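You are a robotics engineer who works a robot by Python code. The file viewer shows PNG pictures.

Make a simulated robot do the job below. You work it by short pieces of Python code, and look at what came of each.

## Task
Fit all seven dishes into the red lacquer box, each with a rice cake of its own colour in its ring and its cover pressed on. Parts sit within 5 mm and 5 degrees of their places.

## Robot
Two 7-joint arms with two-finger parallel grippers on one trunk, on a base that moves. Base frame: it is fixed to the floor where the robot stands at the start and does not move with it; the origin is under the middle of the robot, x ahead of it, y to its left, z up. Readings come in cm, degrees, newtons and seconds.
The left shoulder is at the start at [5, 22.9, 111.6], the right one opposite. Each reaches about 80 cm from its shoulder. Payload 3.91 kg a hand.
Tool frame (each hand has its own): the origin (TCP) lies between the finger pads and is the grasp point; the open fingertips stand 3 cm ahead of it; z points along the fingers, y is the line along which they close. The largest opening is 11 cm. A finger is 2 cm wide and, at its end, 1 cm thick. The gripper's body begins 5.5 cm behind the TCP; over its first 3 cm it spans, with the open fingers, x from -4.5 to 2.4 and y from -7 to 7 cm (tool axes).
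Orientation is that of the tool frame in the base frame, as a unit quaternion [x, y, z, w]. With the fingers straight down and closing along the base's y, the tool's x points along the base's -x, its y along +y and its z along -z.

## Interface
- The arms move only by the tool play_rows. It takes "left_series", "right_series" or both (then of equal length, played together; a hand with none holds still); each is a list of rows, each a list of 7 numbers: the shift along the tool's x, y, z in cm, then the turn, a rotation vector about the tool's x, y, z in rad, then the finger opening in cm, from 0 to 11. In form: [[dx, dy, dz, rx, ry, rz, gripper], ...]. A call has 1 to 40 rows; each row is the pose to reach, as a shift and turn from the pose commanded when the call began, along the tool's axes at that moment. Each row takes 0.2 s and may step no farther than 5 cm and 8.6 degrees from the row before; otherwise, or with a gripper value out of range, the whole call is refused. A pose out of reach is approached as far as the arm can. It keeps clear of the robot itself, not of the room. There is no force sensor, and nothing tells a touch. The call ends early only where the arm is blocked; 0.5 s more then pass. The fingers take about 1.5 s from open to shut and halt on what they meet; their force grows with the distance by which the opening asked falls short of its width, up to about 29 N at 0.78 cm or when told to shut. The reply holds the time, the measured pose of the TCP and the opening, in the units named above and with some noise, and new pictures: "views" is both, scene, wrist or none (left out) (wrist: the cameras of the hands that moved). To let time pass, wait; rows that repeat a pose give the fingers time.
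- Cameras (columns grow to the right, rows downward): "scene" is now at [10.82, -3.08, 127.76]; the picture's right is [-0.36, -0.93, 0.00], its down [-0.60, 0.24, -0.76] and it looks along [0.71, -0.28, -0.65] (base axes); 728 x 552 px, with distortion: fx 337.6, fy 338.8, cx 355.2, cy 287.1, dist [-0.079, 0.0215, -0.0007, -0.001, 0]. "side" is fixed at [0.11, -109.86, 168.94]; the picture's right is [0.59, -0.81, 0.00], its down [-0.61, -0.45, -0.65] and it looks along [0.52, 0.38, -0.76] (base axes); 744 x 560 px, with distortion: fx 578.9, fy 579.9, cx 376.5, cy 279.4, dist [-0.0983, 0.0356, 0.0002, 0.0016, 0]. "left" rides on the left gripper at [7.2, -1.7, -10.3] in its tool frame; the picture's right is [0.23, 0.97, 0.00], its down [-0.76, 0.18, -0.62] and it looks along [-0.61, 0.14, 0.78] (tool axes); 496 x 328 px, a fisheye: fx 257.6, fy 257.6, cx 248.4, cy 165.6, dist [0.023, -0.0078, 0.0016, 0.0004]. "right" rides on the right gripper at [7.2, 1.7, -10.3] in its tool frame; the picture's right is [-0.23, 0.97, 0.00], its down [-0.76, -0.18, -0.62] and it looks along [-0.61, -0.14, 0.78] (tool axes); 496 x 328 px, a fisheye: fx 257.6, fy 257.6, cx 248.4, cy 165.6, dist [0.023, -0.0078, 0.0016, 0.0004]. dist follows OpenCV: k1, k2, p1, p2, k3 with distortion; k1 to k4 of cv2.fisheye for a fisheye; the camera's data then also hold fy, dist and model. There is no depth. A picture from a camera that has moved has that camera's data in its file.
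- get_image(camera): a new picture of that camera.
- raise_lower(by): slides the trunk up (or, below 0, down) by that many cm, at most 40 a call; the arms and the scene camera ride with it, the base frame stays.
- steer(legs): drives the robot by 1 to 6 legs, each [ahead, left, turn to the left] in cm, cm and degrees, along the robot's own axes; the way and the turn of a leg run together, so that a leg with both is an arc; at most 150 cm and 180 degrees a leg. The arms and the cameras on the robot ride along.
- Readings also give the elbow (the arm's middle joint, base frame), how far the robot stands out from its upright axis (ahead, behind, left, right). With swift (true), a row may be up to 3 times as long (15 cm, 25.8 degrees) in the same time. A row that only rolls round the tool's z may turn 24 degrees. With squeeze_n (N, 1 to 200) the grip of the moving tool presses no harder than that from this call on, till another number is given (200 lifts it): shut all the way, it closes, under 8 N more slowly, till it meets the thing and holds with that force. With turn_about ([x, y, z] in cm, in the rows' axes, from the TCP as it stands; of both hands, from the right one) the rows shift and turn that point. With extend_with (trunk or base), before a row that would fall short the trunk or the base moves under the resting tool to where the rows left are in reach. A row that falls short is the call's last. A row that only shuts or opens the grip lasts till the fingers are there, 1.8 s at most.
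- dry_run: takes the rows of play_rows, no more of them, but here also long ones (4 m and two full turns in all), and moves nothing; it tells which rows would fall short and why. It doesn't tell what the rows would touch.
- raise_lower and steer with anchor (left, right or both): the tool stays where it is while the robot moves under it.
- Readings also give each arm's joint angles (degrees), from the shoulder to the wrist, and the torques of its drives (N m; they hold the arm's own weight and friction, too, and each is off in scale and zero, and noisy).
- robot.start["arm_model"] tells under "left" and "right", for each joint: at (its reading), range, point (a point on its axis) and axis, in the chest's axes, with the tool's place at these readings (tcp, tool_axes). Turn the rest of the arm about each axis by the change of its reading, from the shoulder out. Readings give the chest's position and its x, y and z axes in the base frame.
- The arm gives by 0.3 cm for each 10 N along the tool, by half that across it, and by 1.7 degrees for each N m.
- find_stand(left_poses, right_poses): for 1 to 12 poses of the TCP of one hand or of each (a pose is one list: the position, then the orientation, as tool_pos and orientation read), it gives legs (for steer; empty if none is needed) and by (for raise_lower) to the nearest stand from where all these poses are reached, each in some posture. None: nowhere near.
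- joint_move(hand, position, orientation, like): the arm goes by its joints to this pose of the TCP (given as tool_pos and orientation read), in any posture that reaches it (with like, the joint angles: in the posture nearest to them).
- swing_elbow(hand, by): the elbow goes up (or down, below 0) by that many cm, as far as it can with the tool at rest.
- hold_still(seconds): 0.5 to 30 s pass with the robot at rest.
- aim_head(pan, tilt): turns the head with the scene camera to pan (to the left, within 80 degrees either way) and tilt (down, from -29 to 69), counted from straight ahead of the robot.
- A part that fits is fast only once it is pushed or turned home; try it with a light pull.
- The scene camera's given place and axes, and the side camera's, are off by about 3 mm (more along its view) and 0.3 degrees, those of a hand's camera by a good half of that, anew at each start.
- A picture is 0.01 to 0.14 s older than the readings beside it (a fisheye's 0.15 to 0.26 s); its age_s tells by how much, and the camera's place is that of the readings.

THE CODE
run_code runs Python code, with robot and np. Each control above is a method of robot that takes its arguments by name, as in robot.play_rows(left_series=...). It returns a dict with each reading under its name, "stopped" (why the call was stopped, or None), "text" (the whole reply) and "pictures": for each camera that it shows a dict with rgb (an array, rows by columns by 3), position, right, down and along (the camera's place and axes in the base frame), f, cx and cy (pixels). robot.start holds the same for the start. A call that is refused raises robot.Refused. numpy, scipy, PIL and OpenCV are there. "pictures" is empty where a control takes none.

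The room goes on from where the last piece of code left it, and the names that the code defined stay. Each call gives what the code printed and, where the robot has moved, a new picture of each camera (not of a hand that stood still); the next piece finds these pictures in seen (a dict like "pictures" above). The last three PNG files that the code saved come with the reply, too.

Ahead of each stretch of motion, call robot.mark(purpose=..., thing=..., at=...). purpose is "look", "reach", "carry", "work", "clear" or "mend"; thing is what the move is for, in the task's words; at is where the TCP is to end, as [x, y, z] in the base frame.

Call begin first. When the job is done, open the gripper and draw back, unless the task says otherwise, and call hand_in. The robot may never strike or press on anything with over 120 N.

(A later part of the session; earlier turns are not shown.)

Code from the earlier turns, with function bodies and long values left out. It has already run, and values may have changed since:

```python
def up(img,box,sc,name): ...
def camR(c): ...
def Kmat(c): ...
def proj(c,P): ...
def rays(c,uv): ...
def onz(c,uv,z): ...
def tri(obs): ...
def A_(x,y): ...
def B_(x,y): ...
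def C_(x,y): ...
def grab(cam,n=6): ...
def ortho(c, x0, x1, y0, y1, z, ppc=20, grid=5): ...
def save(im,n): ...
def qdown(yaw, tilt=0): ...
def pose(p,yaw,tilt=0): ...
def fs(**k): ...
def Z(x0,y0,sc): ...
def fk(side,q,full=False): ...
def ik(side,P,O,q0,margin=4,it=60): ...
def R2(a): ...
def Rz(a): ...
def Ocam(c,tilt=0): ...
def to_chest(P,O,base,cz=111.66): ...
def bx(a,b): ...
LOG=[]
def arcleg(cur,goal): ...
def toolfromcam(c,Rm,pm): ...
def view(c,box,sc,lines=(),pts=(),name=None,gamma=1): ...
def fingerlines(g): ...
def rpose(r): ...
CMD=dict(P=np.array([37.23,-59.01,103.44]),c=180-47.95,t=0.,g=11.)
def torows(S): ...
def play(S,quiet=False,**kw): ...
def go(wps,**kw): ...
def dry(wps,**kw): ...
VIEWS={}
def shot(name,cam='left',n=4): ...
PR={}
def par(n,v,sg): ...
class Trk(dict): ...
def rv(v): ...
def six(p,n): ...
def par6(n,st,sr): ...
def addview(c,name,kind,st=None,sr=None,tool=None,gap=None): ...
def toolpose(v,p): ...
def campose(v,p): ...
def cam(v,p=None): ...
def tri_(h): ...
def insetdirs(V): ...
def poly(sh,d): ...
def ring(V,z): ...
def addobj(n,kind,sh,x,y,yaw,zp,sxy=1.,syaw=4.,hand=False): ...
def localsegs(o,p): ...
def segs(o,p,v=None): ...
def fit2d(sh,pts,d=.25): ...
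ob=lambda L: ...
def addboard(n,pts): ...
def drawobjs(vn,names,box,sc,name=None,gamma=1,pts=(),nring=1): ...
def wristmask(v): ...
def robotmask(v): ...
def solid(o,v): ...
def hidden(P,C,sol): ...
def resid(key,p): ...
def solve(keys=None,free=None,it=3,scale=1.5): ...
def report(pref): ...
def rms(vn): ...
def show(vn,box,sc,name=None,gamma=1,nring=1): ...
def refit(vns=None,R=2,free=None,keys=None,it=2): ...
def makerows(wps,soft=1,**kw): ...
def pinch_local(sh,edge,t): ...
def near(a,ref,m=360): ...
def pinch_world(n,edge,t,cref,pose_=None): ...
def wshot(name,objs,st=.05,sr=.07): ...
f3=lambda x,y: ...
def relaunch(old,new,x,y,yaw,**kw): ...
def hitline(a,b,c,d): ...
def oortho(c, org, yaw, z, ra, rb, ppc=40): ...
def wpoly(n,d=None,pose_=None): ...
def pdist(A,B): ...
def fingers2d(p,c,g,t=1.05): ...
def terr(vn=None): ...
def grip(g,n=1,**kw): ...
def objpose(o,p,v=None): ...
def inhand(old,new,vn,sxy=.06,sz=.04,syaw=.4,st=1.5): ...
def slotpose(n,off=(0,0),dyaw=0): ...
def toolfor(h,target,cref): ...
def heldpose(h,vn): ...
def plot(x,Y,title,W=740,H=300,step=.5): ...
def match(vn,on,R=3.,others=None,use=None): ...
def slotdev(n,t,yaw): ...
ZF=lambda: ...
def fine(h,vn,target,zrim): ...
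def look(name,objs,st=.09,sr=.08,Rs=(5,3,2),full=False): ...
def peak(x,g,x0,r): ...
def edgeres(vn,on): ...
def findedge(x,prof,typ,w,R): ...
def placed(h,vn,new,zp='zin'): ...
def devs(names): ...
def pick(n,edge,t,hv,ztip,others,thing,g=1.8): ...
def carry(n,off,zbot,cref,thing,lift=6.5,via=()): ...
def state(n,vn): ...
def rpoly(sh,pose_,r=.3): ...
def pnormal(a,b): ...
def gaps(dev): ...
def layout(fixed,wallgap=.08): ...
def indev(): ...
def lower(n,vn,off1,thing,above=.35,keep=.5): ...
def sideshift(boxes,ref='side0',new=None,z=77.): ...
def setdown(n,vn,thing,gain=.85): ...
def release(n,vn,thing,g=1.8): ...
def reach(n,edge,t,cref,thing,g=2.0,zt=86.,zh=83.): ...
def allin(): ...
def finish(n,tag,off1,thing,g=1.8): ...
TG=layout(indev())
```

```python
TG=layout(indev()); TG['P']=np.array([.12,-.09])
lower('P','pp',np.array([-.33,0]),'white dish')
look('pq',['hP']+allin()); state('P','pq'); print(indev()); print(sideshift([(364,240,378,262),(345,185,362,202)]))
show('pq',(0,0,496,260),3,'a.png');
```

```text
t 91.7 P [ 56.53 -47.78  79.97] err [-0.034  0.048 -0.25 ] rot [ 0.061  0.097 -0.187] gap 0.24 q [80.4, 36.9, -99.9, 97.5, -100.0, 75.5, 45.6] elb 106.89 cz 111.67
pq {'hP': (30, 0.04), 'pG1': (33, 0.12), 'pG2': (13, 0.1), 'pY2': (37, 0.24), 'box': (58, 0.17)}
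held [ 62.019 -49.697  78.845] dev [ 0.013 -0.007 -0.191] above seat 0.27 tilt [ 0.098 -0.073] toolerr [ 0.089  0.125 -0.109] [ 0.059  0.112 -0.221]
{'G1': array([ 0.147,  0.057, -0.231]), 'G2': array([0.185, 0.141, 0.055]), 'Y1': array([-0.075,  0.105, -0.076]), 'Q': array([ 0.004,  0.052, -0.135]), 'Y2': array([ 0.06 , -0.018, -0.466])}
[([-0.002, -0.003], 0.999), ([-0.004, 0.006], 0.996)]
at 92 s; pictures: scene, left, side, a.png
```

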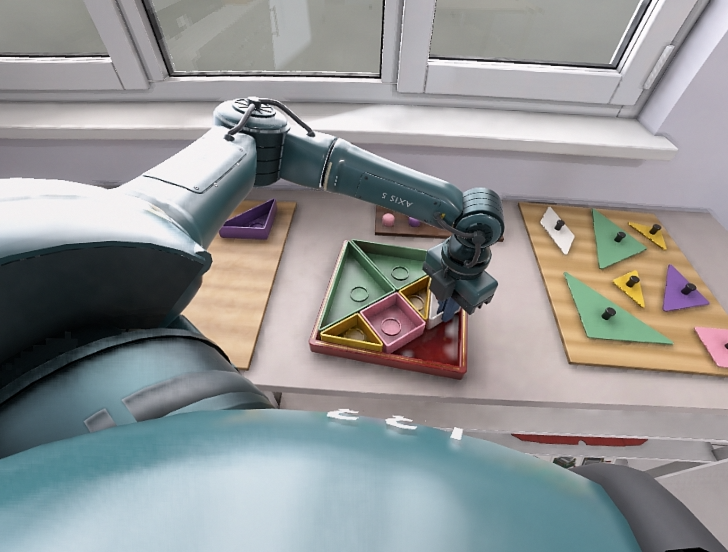

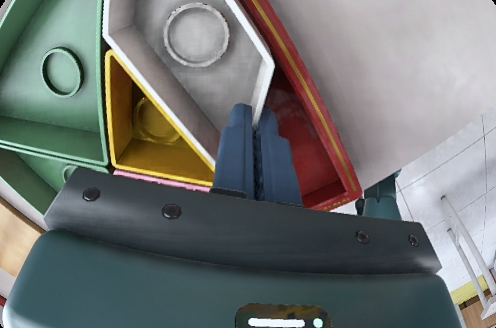

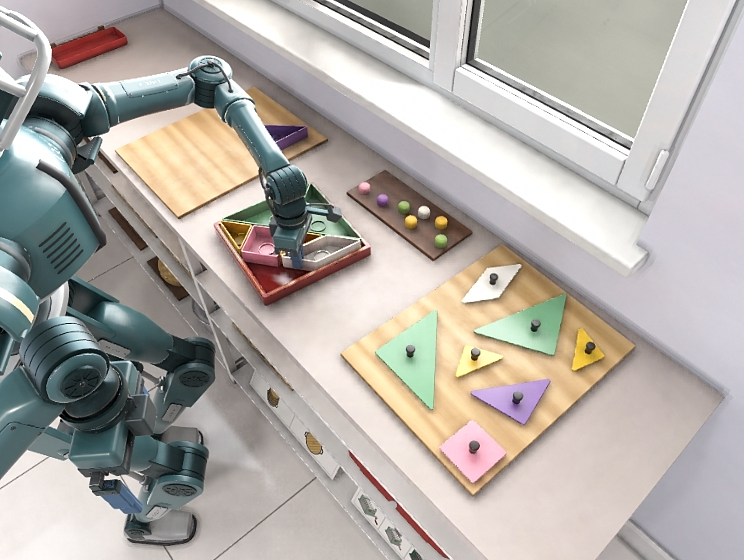

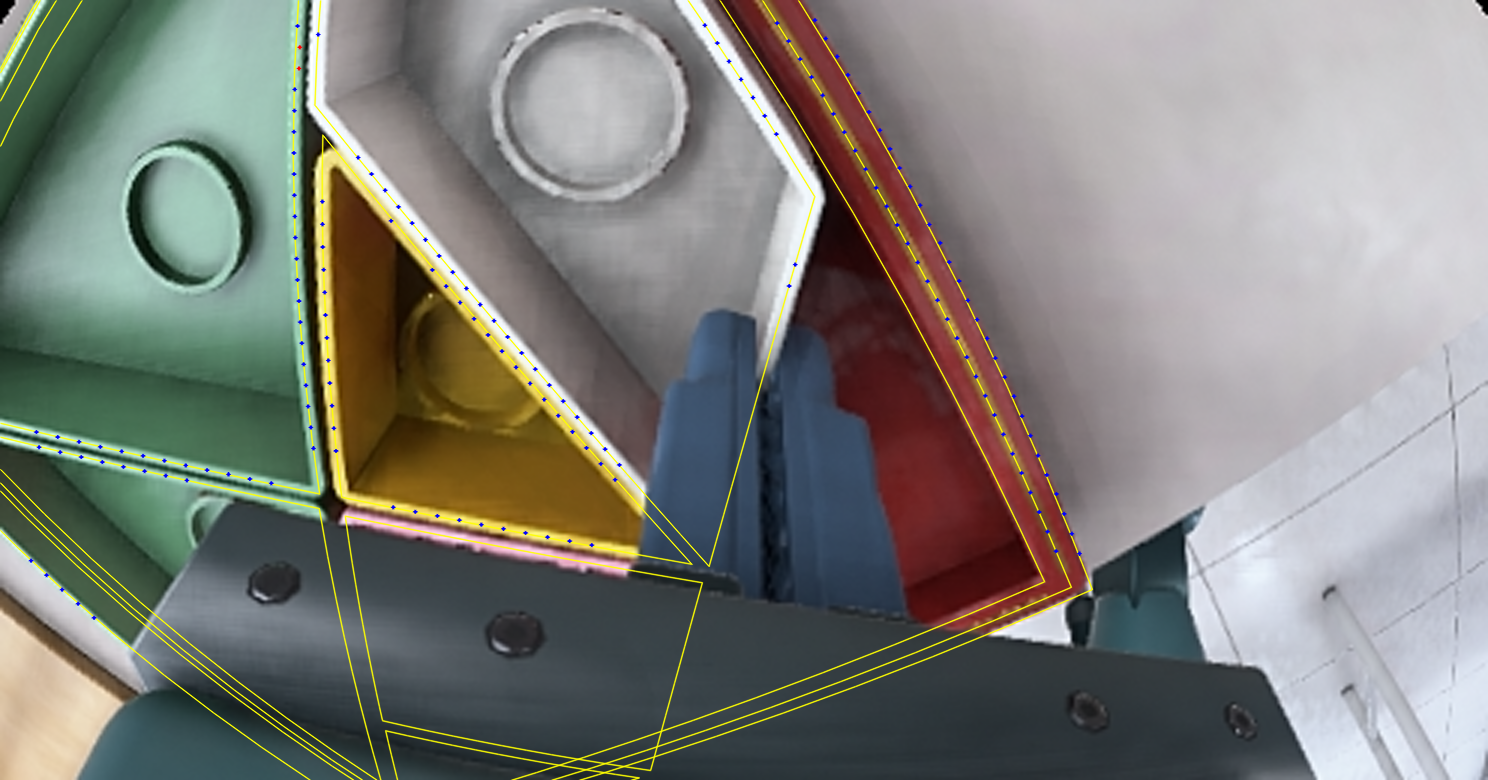

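```python
TG['P']=np.array([.15,-.1])
setdown('P','pq','white dish')
look('pr',['hP']+allin()); state('P','pr')
t,yaw,_=heldpose('hP','pr'); assert np.abs(slotdev('P',t,yaw)[:2]-TG['P']).max()<.14 and t[2]-PR['zin']<.17
release('P','ps','white dish',1.5)
show('ps',(0,0,496,260),3,'b.png')
reach('M',2,-3.6,258,'purple dish',g=1.8)
look('mh',['M','bD'],full=True); report(['M','v_mh'])
show('mh',(0,0,496,260),3,'a.png');
```

```text
step [ 0.091 -0.152 -0.304] 0.19115749752165812
t 92.6 P [ 56.65 -47.88  79.87] err [ 0.009  0.078 -0.046] rot [0.    0.    0.132] gap 0.24 q [80.1, 36.6, -100.0, 97.0, -100.0, 75.5, 46.0] elb 106.71 cz 111.67
pr {'hP': (30, 0.09), 'pG1': (33, 0.07), 'pG2': (12, 0.08), 'pY2': (31, 0.06), 'box': (29, 0.09)}
held [ 62.037 -49.763  78.669] dev [ 0.053 -0.063  0.39 ] above seat 0.10 tilt [-0.023 -0.032] toolerr [0.008 0.134 0.003] [ 0.027 -0.014  0.158]
t 93.4 P [ 56.63 -47.91  79.83] err [-0.011  0.048 -0.086] rot [0.    0.    0.132] gap 1.53 q [80.1, 36.5, -100.0, 96.9, -100.1, 75.4, 46.0] elb 106.7 cz 111.67
ps {'pG1': (30, 0.06), 'pG2': (14, 0.11), 'pY2': (28, 0.05), 'pP': (35, 0.06), 'box': (30, 0.05)}
{'G1': array([ 0.148,  0.057, -0.245]), 'G2': array([0.184, 0.142, 0.063]), 'Y1': array([-0.079,  0.107, -0.09 ]), 'Q': array([ 0.004,  0.052, -0.129]), 'Y2': array([ 0.062, -0.014, -0.41 ]), 'P': array([ 0.053, -0.04 ,  0.651])}
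{'G1-G2': 0.14, 'G1-Y2': 0.25, 'G1-P': 0.13, 'G2-Y1': 0.32, 'G2-Q': 0.31, 'Y1-Q': 0.24, 'Q-Y2': 0.2, 'Y2-P': 0.1, 'G1|': -0.04, 'G2|': -0.0, 'Y1|': 0.07, 'Q|': 0.33, 'Y2|': 6.11, 'P|': 0.08}
t 97.3 P [ 84.71 -11.85  82.85] err [ 0.189 -0.18  -0.15 ] rot [0.    0.    0.101] gap 1.73 q [77.1, 85.0, -94.2, 76.5, -87.0, 73.0, -62.6] elb 110.19 cz 111.67
mh {'M': (37, 0.17), 'bD': (58, 0.13)}
M.x=87.69(0.03)  M.y=-12.64(0.03)  M.yaw=-146.81(0.09)
v_mh.x=-0.03(0.03)  v_mh.rx=-0.04(0.07)  v_mh.y=0.06(0.03)  v_mh.ry=-0.08(0.05)  v_mh.z=0.01(0.03)  v_mh.rz=0.05(0.06)
at 97 s; pictures: scene, left, side, b.png, a.png
```

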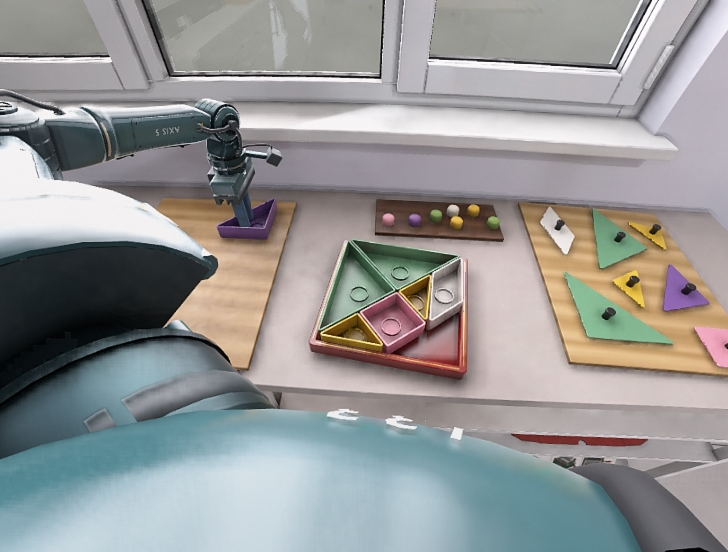

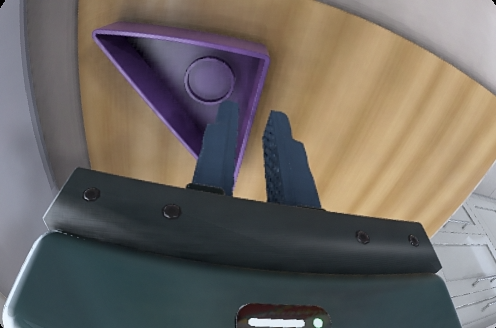

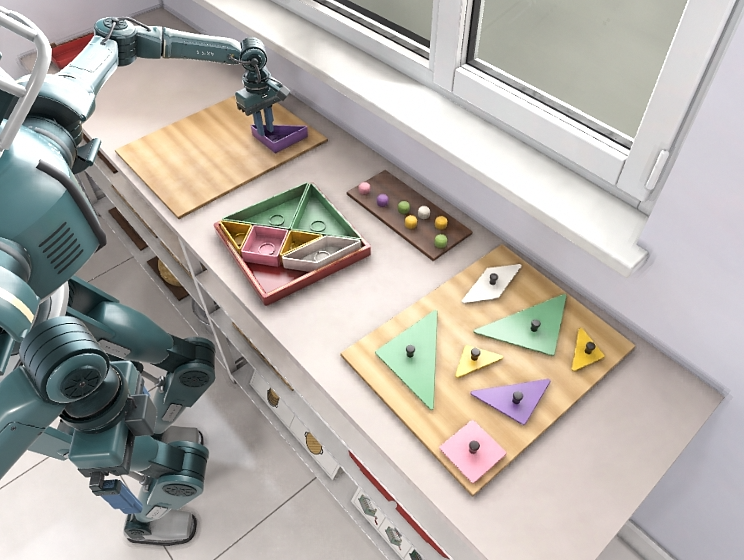

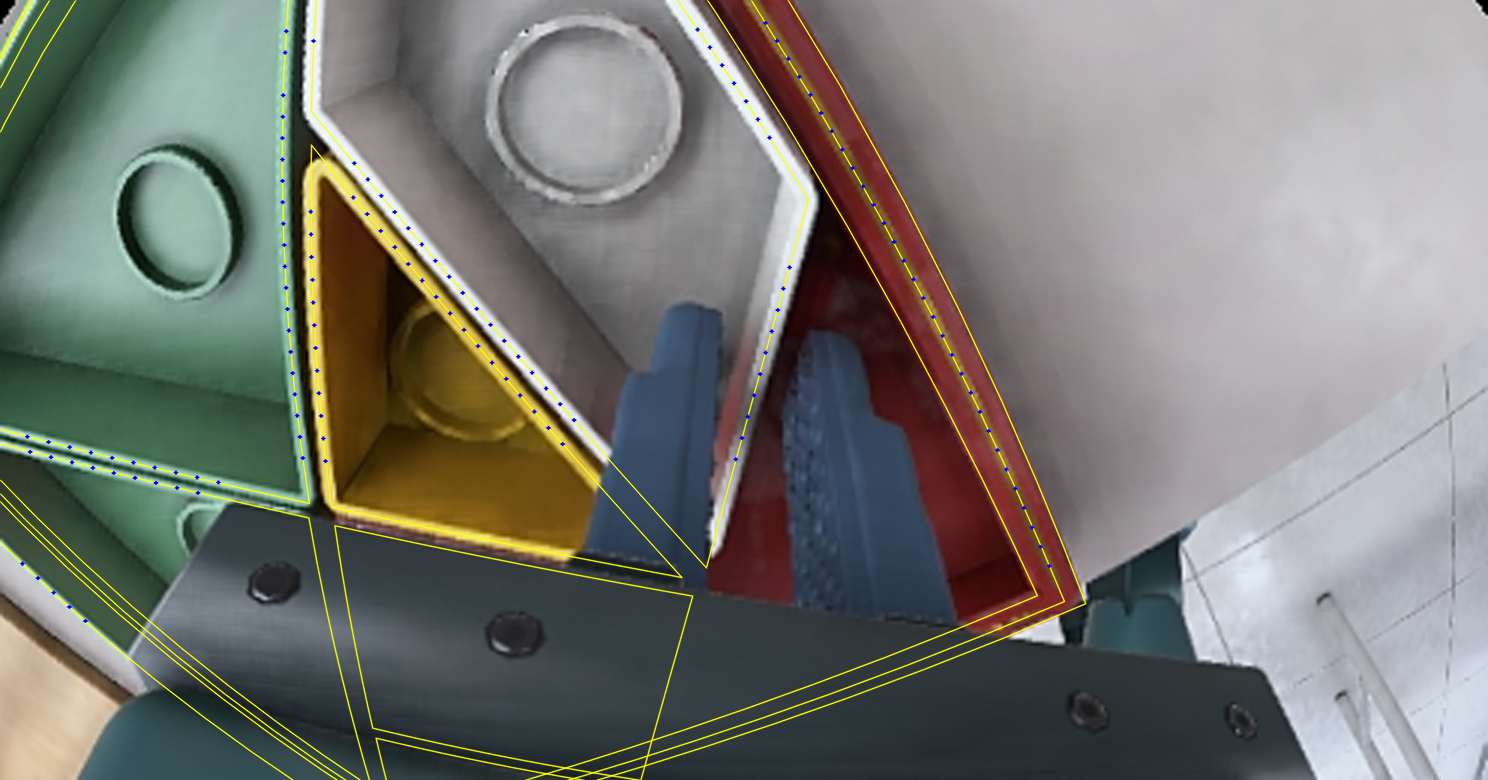

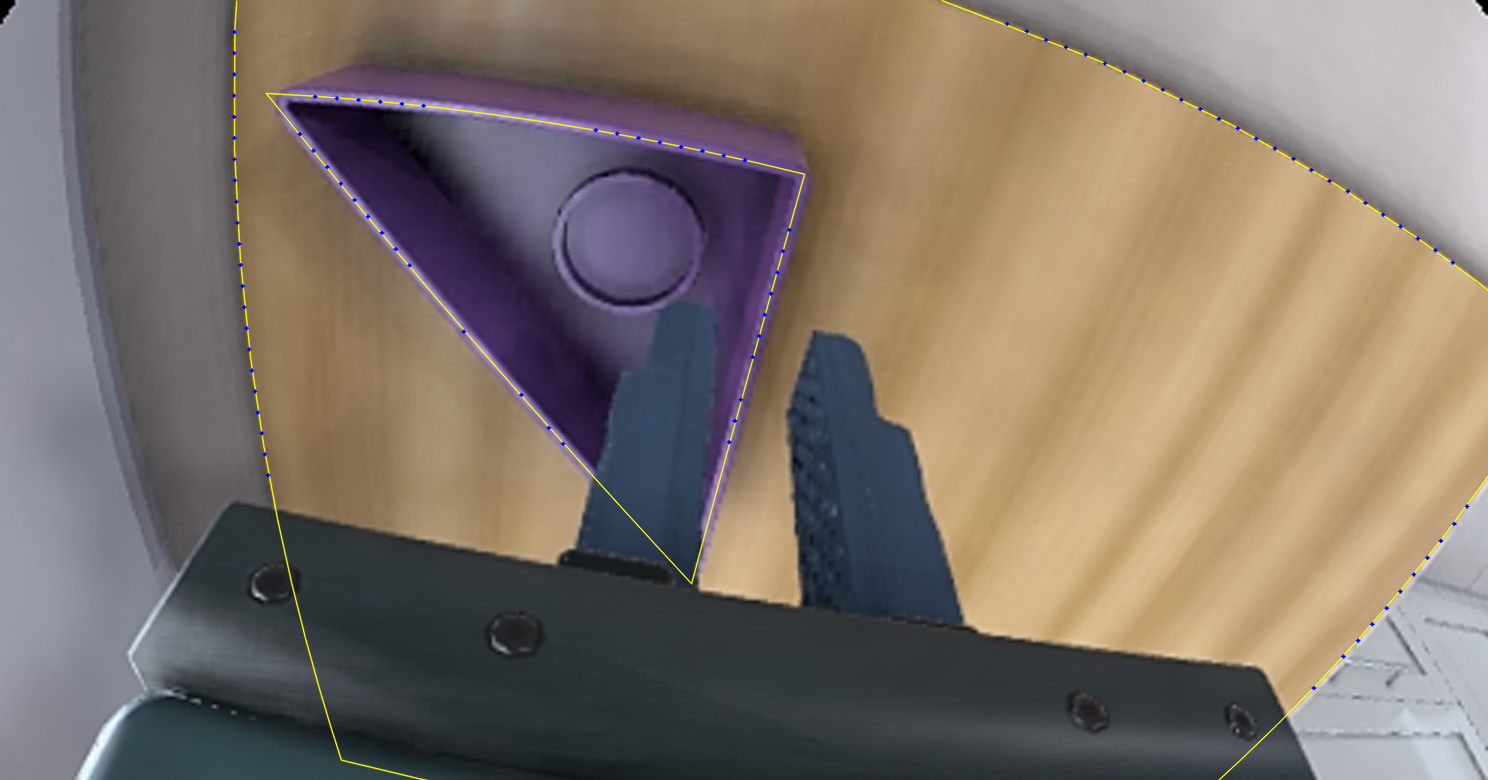

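```python
TG=layout(indev()); print(TG,gaps({**indev(),'M':np.r_[TG['M'],0]}))
pick('M',2,-3.6,'mh',77.12,['bD'],'purple dish',g=1.7)
carry('M',TG['M']+[-.08,-.08],79.1,250,'purple dish',lift=6)
look('mp',['hM']+allin(),full=True); state('M','mp'); report(['hM','v_mp']); print(indev())
show('mp',(0,0,496,260),3,'a.png');
```

```text
{'M': array([-0.107, -0.107])} {'G1-G2': 0.14, 'G1-Y2': 0.25, 'G1-P': 0.13, 'G2-Y1': 0.32, 'G2-Q': 0.31, 'Y1-Q': 0.24, 'Q-Y2': 0.2, 'Q-M': 0.32, 'Y2-P': 0.1, 'P-M': 0.21, 'G1|': -0.04, 'G2|': -0.0, 'Y1|': 0.07, 'Q|': 0.33, 'Y2|': 6.11, 'P|': 0.08, 'M|': 0.05}
t 98.7 P [ 84.07 -11.66  80.03] err [-0.299 -0.115 -0.162] rot [-0.178 -0.144 -0.058] gap 1.73 q [73.7, 84.0, -95.8, 75.6, -86.0, 68.1, -63.1] elb 110.07 cz 111.67
t 99.4 P [ 84.06 -11.65  80.03] err [-0.309 -0.105 -0.162] rot [-0.178 -0.144 -0.058] gap 0.21 q [73.7, 84.0, -95.7, 75.6, -86.0, 68.1, -63.1] elb 110.07 cz 111.67
mg {'Mc': (44, 0.24), 'bD': (55, 0.12)}
M.x=87.69(0.03)  M.y=-12.64(0.03)  M.yaw=-146.81(0.09)
Mc.x=87.42(0.03)  Mc.y=-12.58(0.03)  Mc.yaw=-147.02(0.14)
hM.x=0.28(nan)  hM.y=3.30(nan)  hM.yaw=-44.97(nan)  hM.z=-1.66(nan)  hM.rx=-0.20(nan)  hM.ry=0.14(nan)
t 104.2 P [ 48.24 -44.05  84.24] err [ 0.109 -0.032 -0.024] rot [-0.028 -0.16  -0.012] gap 0.21 q [77.5, 38.1, -92.4, 117.2, -103.5, 85.7, 17.9] elb 106.23 cz 111.64
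mp {'hM': (72, 0.07), 'pG1': (26, 0.06), 'pQ': (5, 0.03), 'pY2': (23, 0.05), 'pP': (22, 0.06), 'box': (32, 0.12)}
held [ 51.241 -45.435  82.547] dev [-0.081 -0.179  0.066] above seat 3.99 tilt [-0.064 -0.123] toolerr [ 0.093 -0.017 -0.064] [-0.014 -0.153  0.028]
hM.x=0.29(0.02)  hM.y=3.31(0.02)  hM.yaw=-44.94(0.17)  hM.z=-1.65(0.03)  hM.rx=-0.13(0.26)  hM.ry=0.10(0.27)
v_mp.x=-0.02(0.03)  v_mp.rx=0.01(0.07)  v_mp.y=0.01(0.03)  v_mp.ry=0.01(0.07)  v_mp.z=-0.04(0.03)  v_mp.rz=0.04(0.06)
{'G1': array([ 0.149,  0.056, -0.233]), 'G2': array([0.185, 0.14 , 0.069]), 'Y1': array([-0.079,  0.105, -0.087]), 'Q': array([ 0.006,  0.05 , -0.126]), 'Y2': array([ 0.064, -0.017, -0.394]), 'P': array([ 0.061, -0.043,  0.685])}
at 104 s; pictures: scene, left, side, a.png
```

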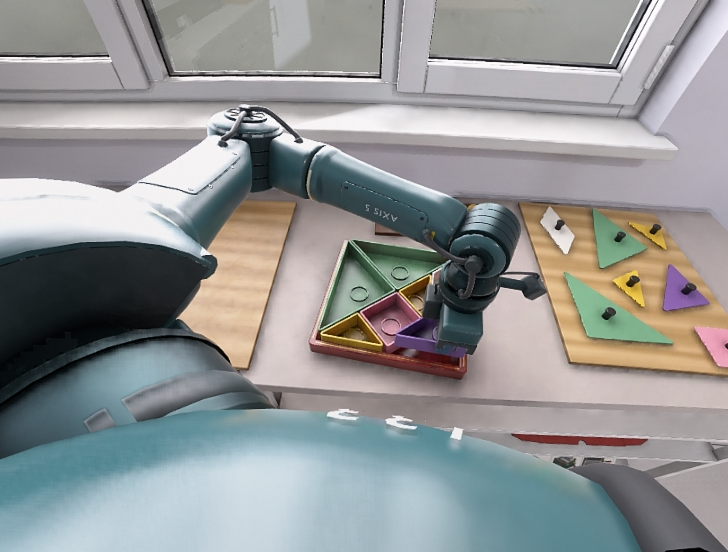

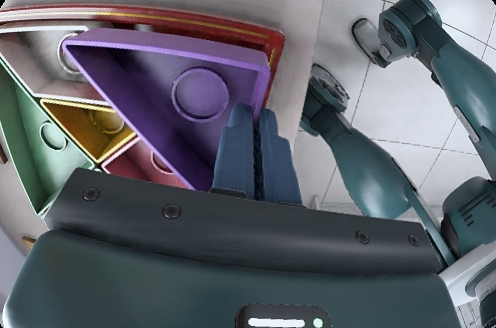

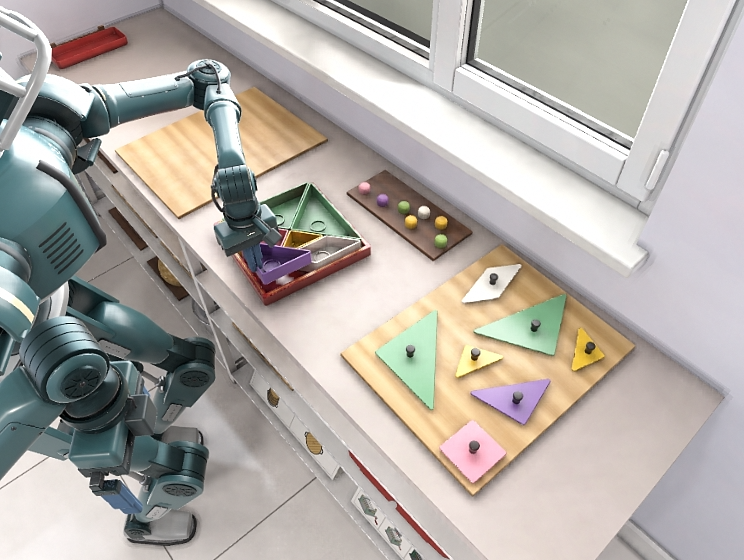

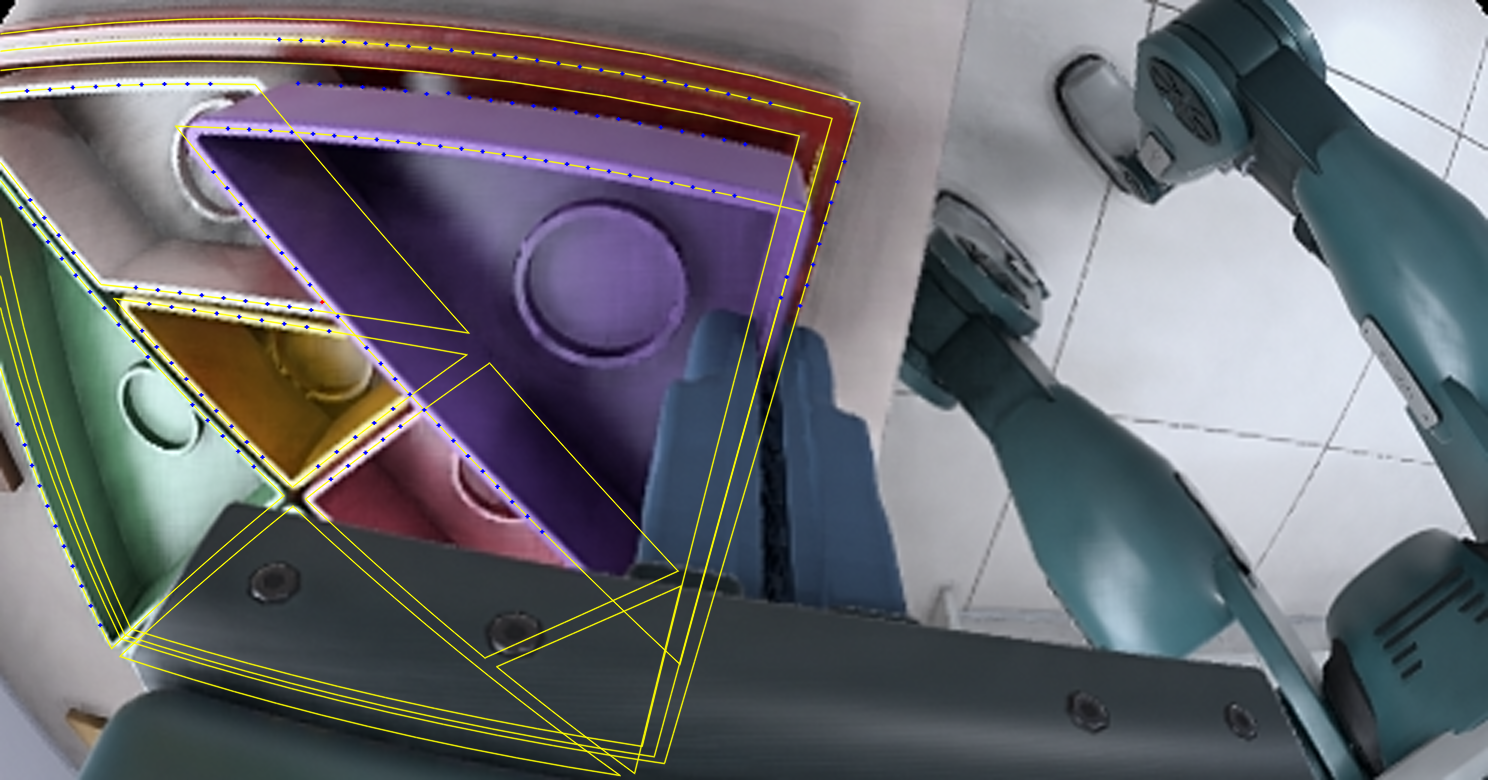

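```python
T,c=fine('hM','mp',slotpose('M',(-.12,-.14)),77.35+3.5); print(T-CMD['P'])
robot.mark(purpose='carry',thing='purple dish',at=[T[0],T[1],T[2]-2.25])
go([(T,c,0,0)],vmax=.7,ease=1.5,soft=1)
look('mp2',['hM']+allin()); state('M','mp2')
t,yaw,_=heldpose('hM','mp2'); print(gaps({**indev(),'M':slotdev('M',t,yaw)}))
```

```text
[-0.021  0.053 -1.697]
t 105.3 P [ 48.21 -43.96  82.44] err [ 0.101  0.005 -0.128] rot [ 0.066 -0.094  0.054] gap 0.21 q [76.3, 37.7, -94.5, 116.2, -105.6, 83.5, 17.9] elb 105.57 cz 111.79
mp2 {'hM': (72, 0.1), 'pG1': (19, 0.06), 'pQ': (5, 0.04), 'pY2': (25, 0.03), 'pP': (20, 0.07), 'box': (34, 0.16)}
held [ 51.187 -45.281  80.962] dev [-0.184 -0.053  0.09 ] above seat 2.40 tilt [-0.033 -0.204] toolerr [0.063 0.083 0.047] [ 0.071 -0.138  0.112]
{'G1-G2': 0.14, 'G1-Y2': 0.25, 'G1-P': 0.13, 'G2-Y1': 0.32, 'G2-Q': 0.31, 'Y1-Q': 0.24, 'Q-Y2': 0.2, 'Q-M': 0.34, 'Y2-P': 0.1, 'P-M': 0.22, 'G1|': -0.04, 'G2|': -0.0, 'Y1|': 0.07, 'Q|': 0.33, 'Y2|': 6.11, 'P|': 0.08, 'M|': -0.04}
at 105 s; pictures: scene, left, side
```

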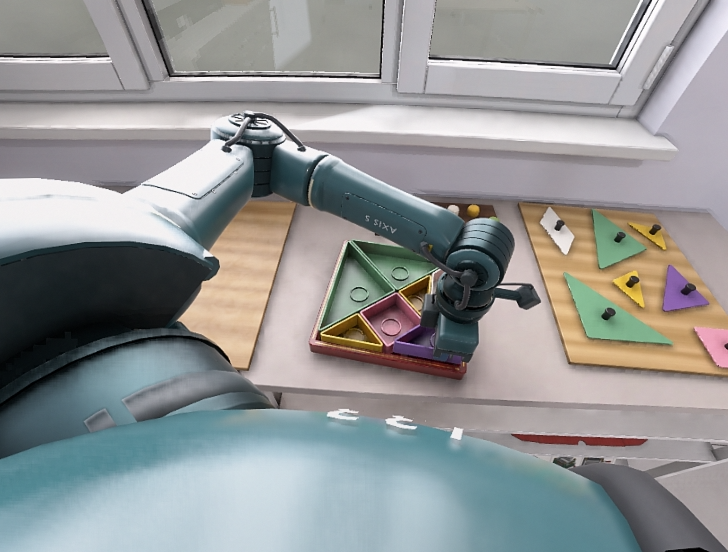

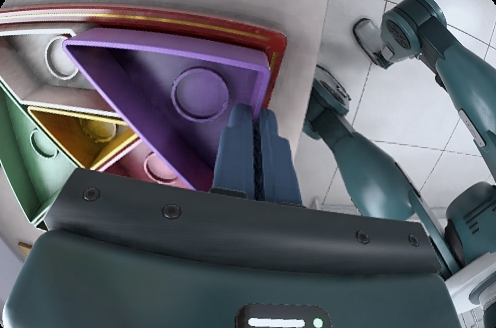

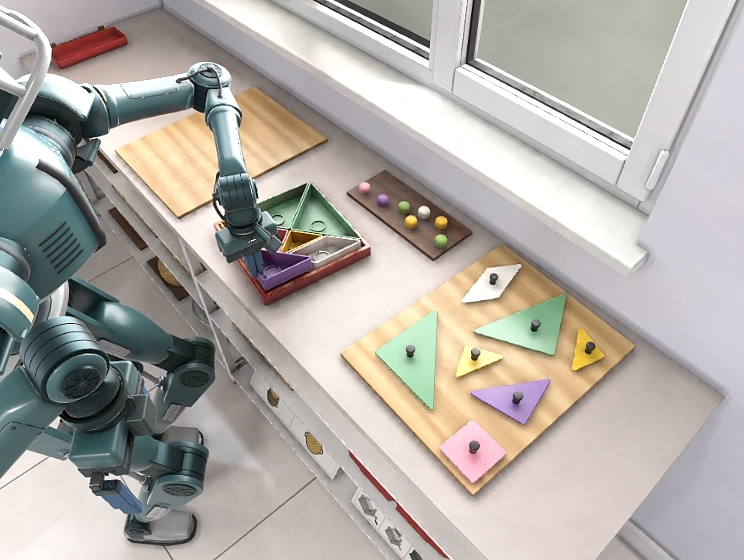

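```python
TG['M']=np.array([-.07,-.07])
T1,c=fine('hM','mp2',slotpose('M',TG['M']),PR['zin']+2.1); T2,_=fine('hM','mp2',slotpose('M',TG['M']),PR['zin']+.04); c=CMD['c']
robot.mark(purpose='carry',thing='purple dish',at=[float(x) for x in T2])
go([(T1,c,0,0),(T2,c,0,0)],vmax=[.3,.6],ease=1.5,soft=1)
look('mr',['hM']+allin()); state('M','mr'); print(LOG[-2]['left_joint torques'],LOG[-1]['left_joint torques']); print(sideshift([(364,240,378,262),(345,185,362,202)]))
show('mr',(0,0,496,260),3,'a.png');
```

```text
t 107.0 P [ 48.37 -43.99  80.25] err [0.158 0.026 0.046] rot [-0.028 -0.16   0.054] gap 0.21 q [74.0, 37.4, -96.0, 114.2, -108.3, 81.3, 17.0] elb 104.23 cz 111.63
mr {'hM': (49, 0.11), 'pG1': (13, 0.15), 'pQ': (5, 0.16), 'pY2': (25, 0.03), 'pP': (34, 0.05), 'box': (39, 0.14)}
held [ 51.399 -45.372  78.569] dev [ 0.047 -0.067  0.087] above seat 0.01 tilt [-0.073 -0.151] toolerr [0.175 0.048 0.009] [-0.025 -0.126  0.101]
[11.76, 0.29, 5.98, 0.9, 0.05, 0.12, -0.04] [10.51, -0.24, 5.72, 0.93, -0.25, -0.47, 0.03]
[([-0.006, -0.012], 0.997), ([0.004, 0.013], 0.998)]
at 107 s; pictures: scene, left, side, a.png
```

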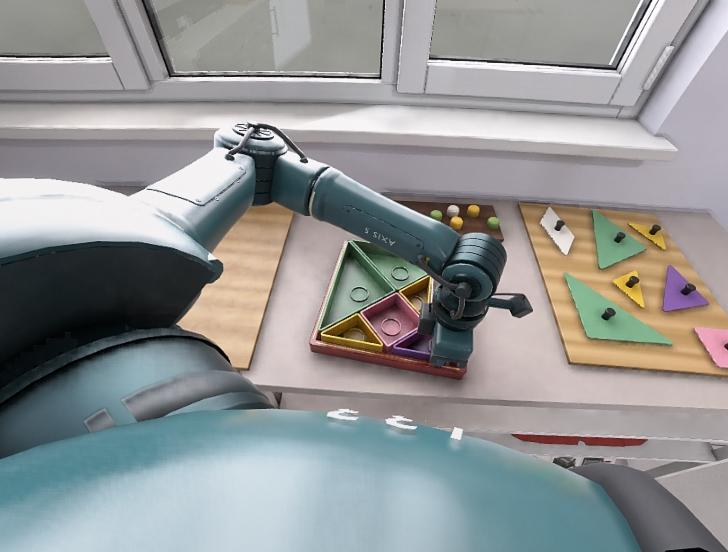

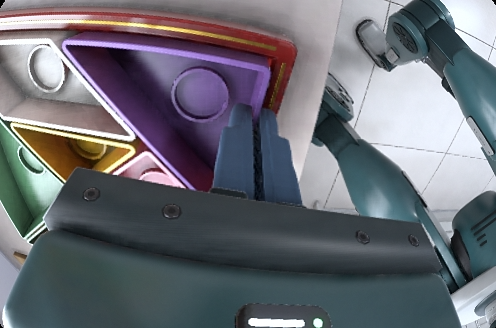

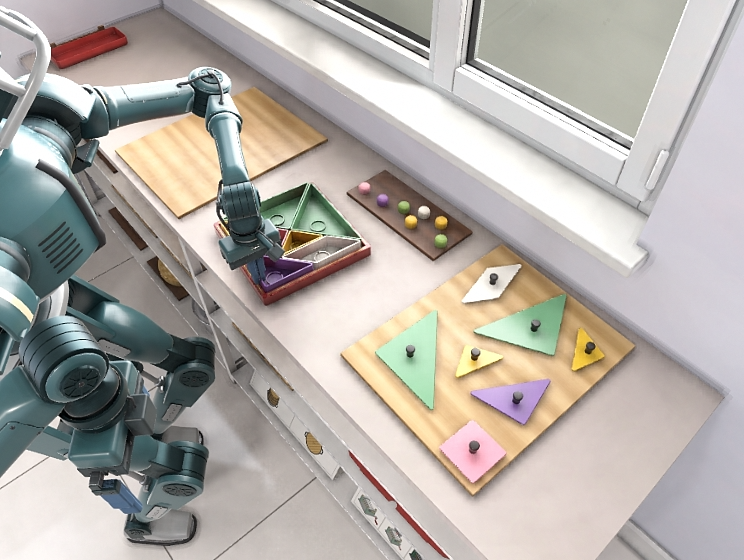

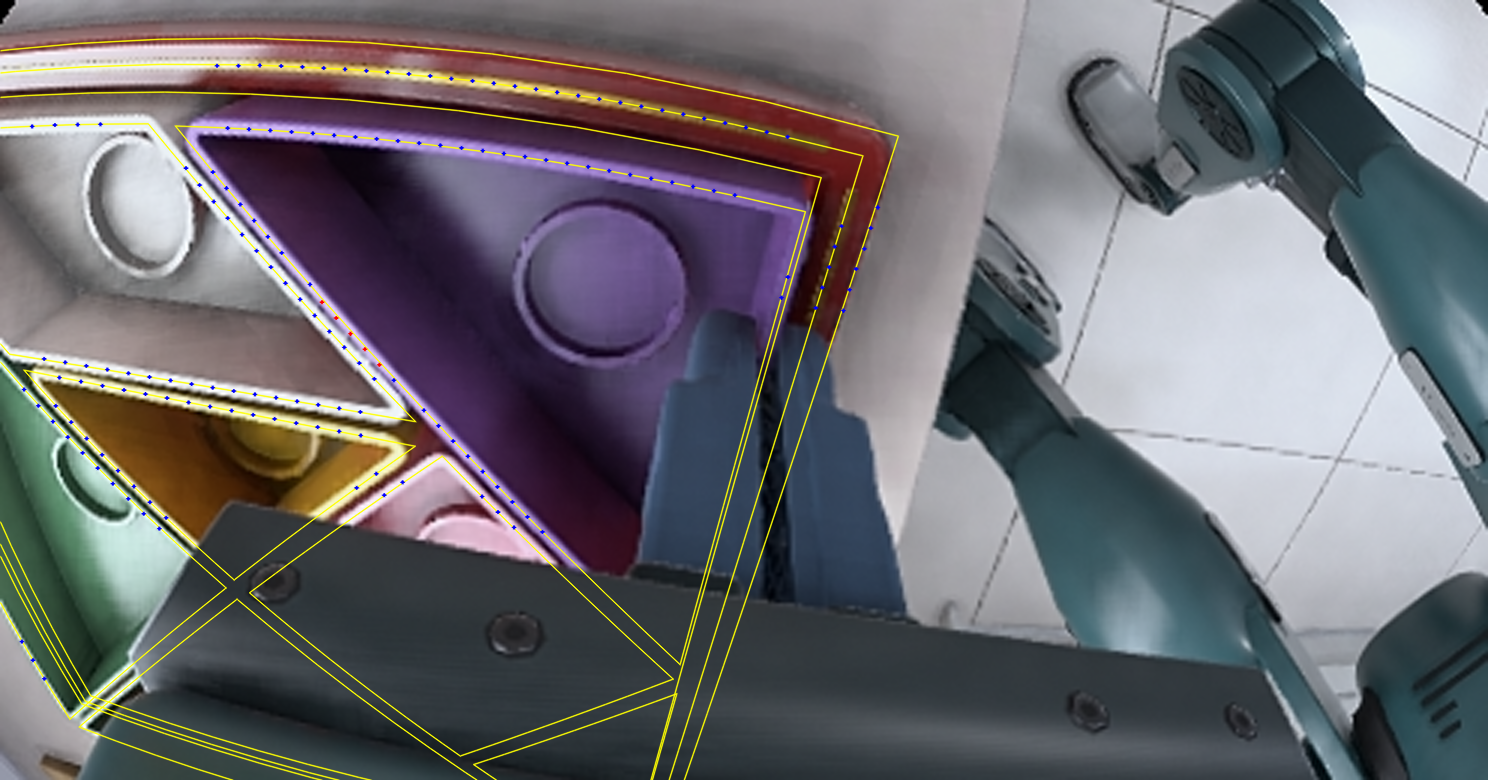

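```python
T=CMD['P']+np.r_[R2(-20)@[-.07,0],.02]
go([(T,CMD['c'],0,0)],vmax=.2,ease=1,soft=0)
release('M','ms','purple dish',1.6)
V=VIEWS
ims=[view(V['sc2'],(376,198,506,240),11),view(V['side0'],(350,175,480,255),11)]
save(np.vstack(ims),'a.png')
save(np.hstack([view(V['y1p'],(0,165,50,225),12),view(V['y1s'],(0,190,50,250),12)]),'b.png')
```

```text
t 107.5 P [ 48.34 -43.99  80.26] err [0.193 0.002 0.036] rot [-0.056 -0.319  0.214] gap 0.21 q [74.0, 37.3, -96.0, 114.4, -108.5, 81.5, 17.5] elb 104.48 cz 111.62
t 108.3 P [ 48.2  -44.02  80.14] err [ 0.053 -0.028 -0.084] rot [-0.066  0.094 -0.199] gap 1.61 q [73.9, 37.1, -96.0, 114.2, -108.3, 81.3, 17.0] elb 104.3 cz 111.69
ms {'pG1': (12, 0.13), 'pQ': (3, 0.09), 'pY2': (24, 0.06), 'pP': (32, 0.04), 'pM': (52, 0.1), 'box': (48, 0.11)}
{'G1': array([ 0.149,  0.057, -0.218]), 'G2': array([0.184, 0.139, 0.081]), 'Y1': array([-0.077,  0.101, -0.071]), 'Q': array([ 0.006,  0.044, -0.061]), 'Y2': array([ 0.064, -0.019, -0.358]), 'P': array([ 0.062, -0.045,  0.697]), 'M': array([-0.034, -0.044,  0.236])}
{'G1-G2': 0.14, 'G1-Y2': 0.25, 'G1-P': 0.13, 'G2-Y1': 0.32, 'G2-Q': 0.32, 'Y1-Q': 0.24, 'Q-Y2': 0.2, 'Q-M': 0.23, 'Y2-P': 0.11, 'P-M': 0.11, 'G1|': -0.04, 'G2|': -0.0, 'Y1|': 0.08, 'Q|': 0.33, 'Y2|': 6.11, 'P|': 0.08, 'M|': 0.09}
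at 108 s; pictures: scene, left, side, a.png, b.png
```

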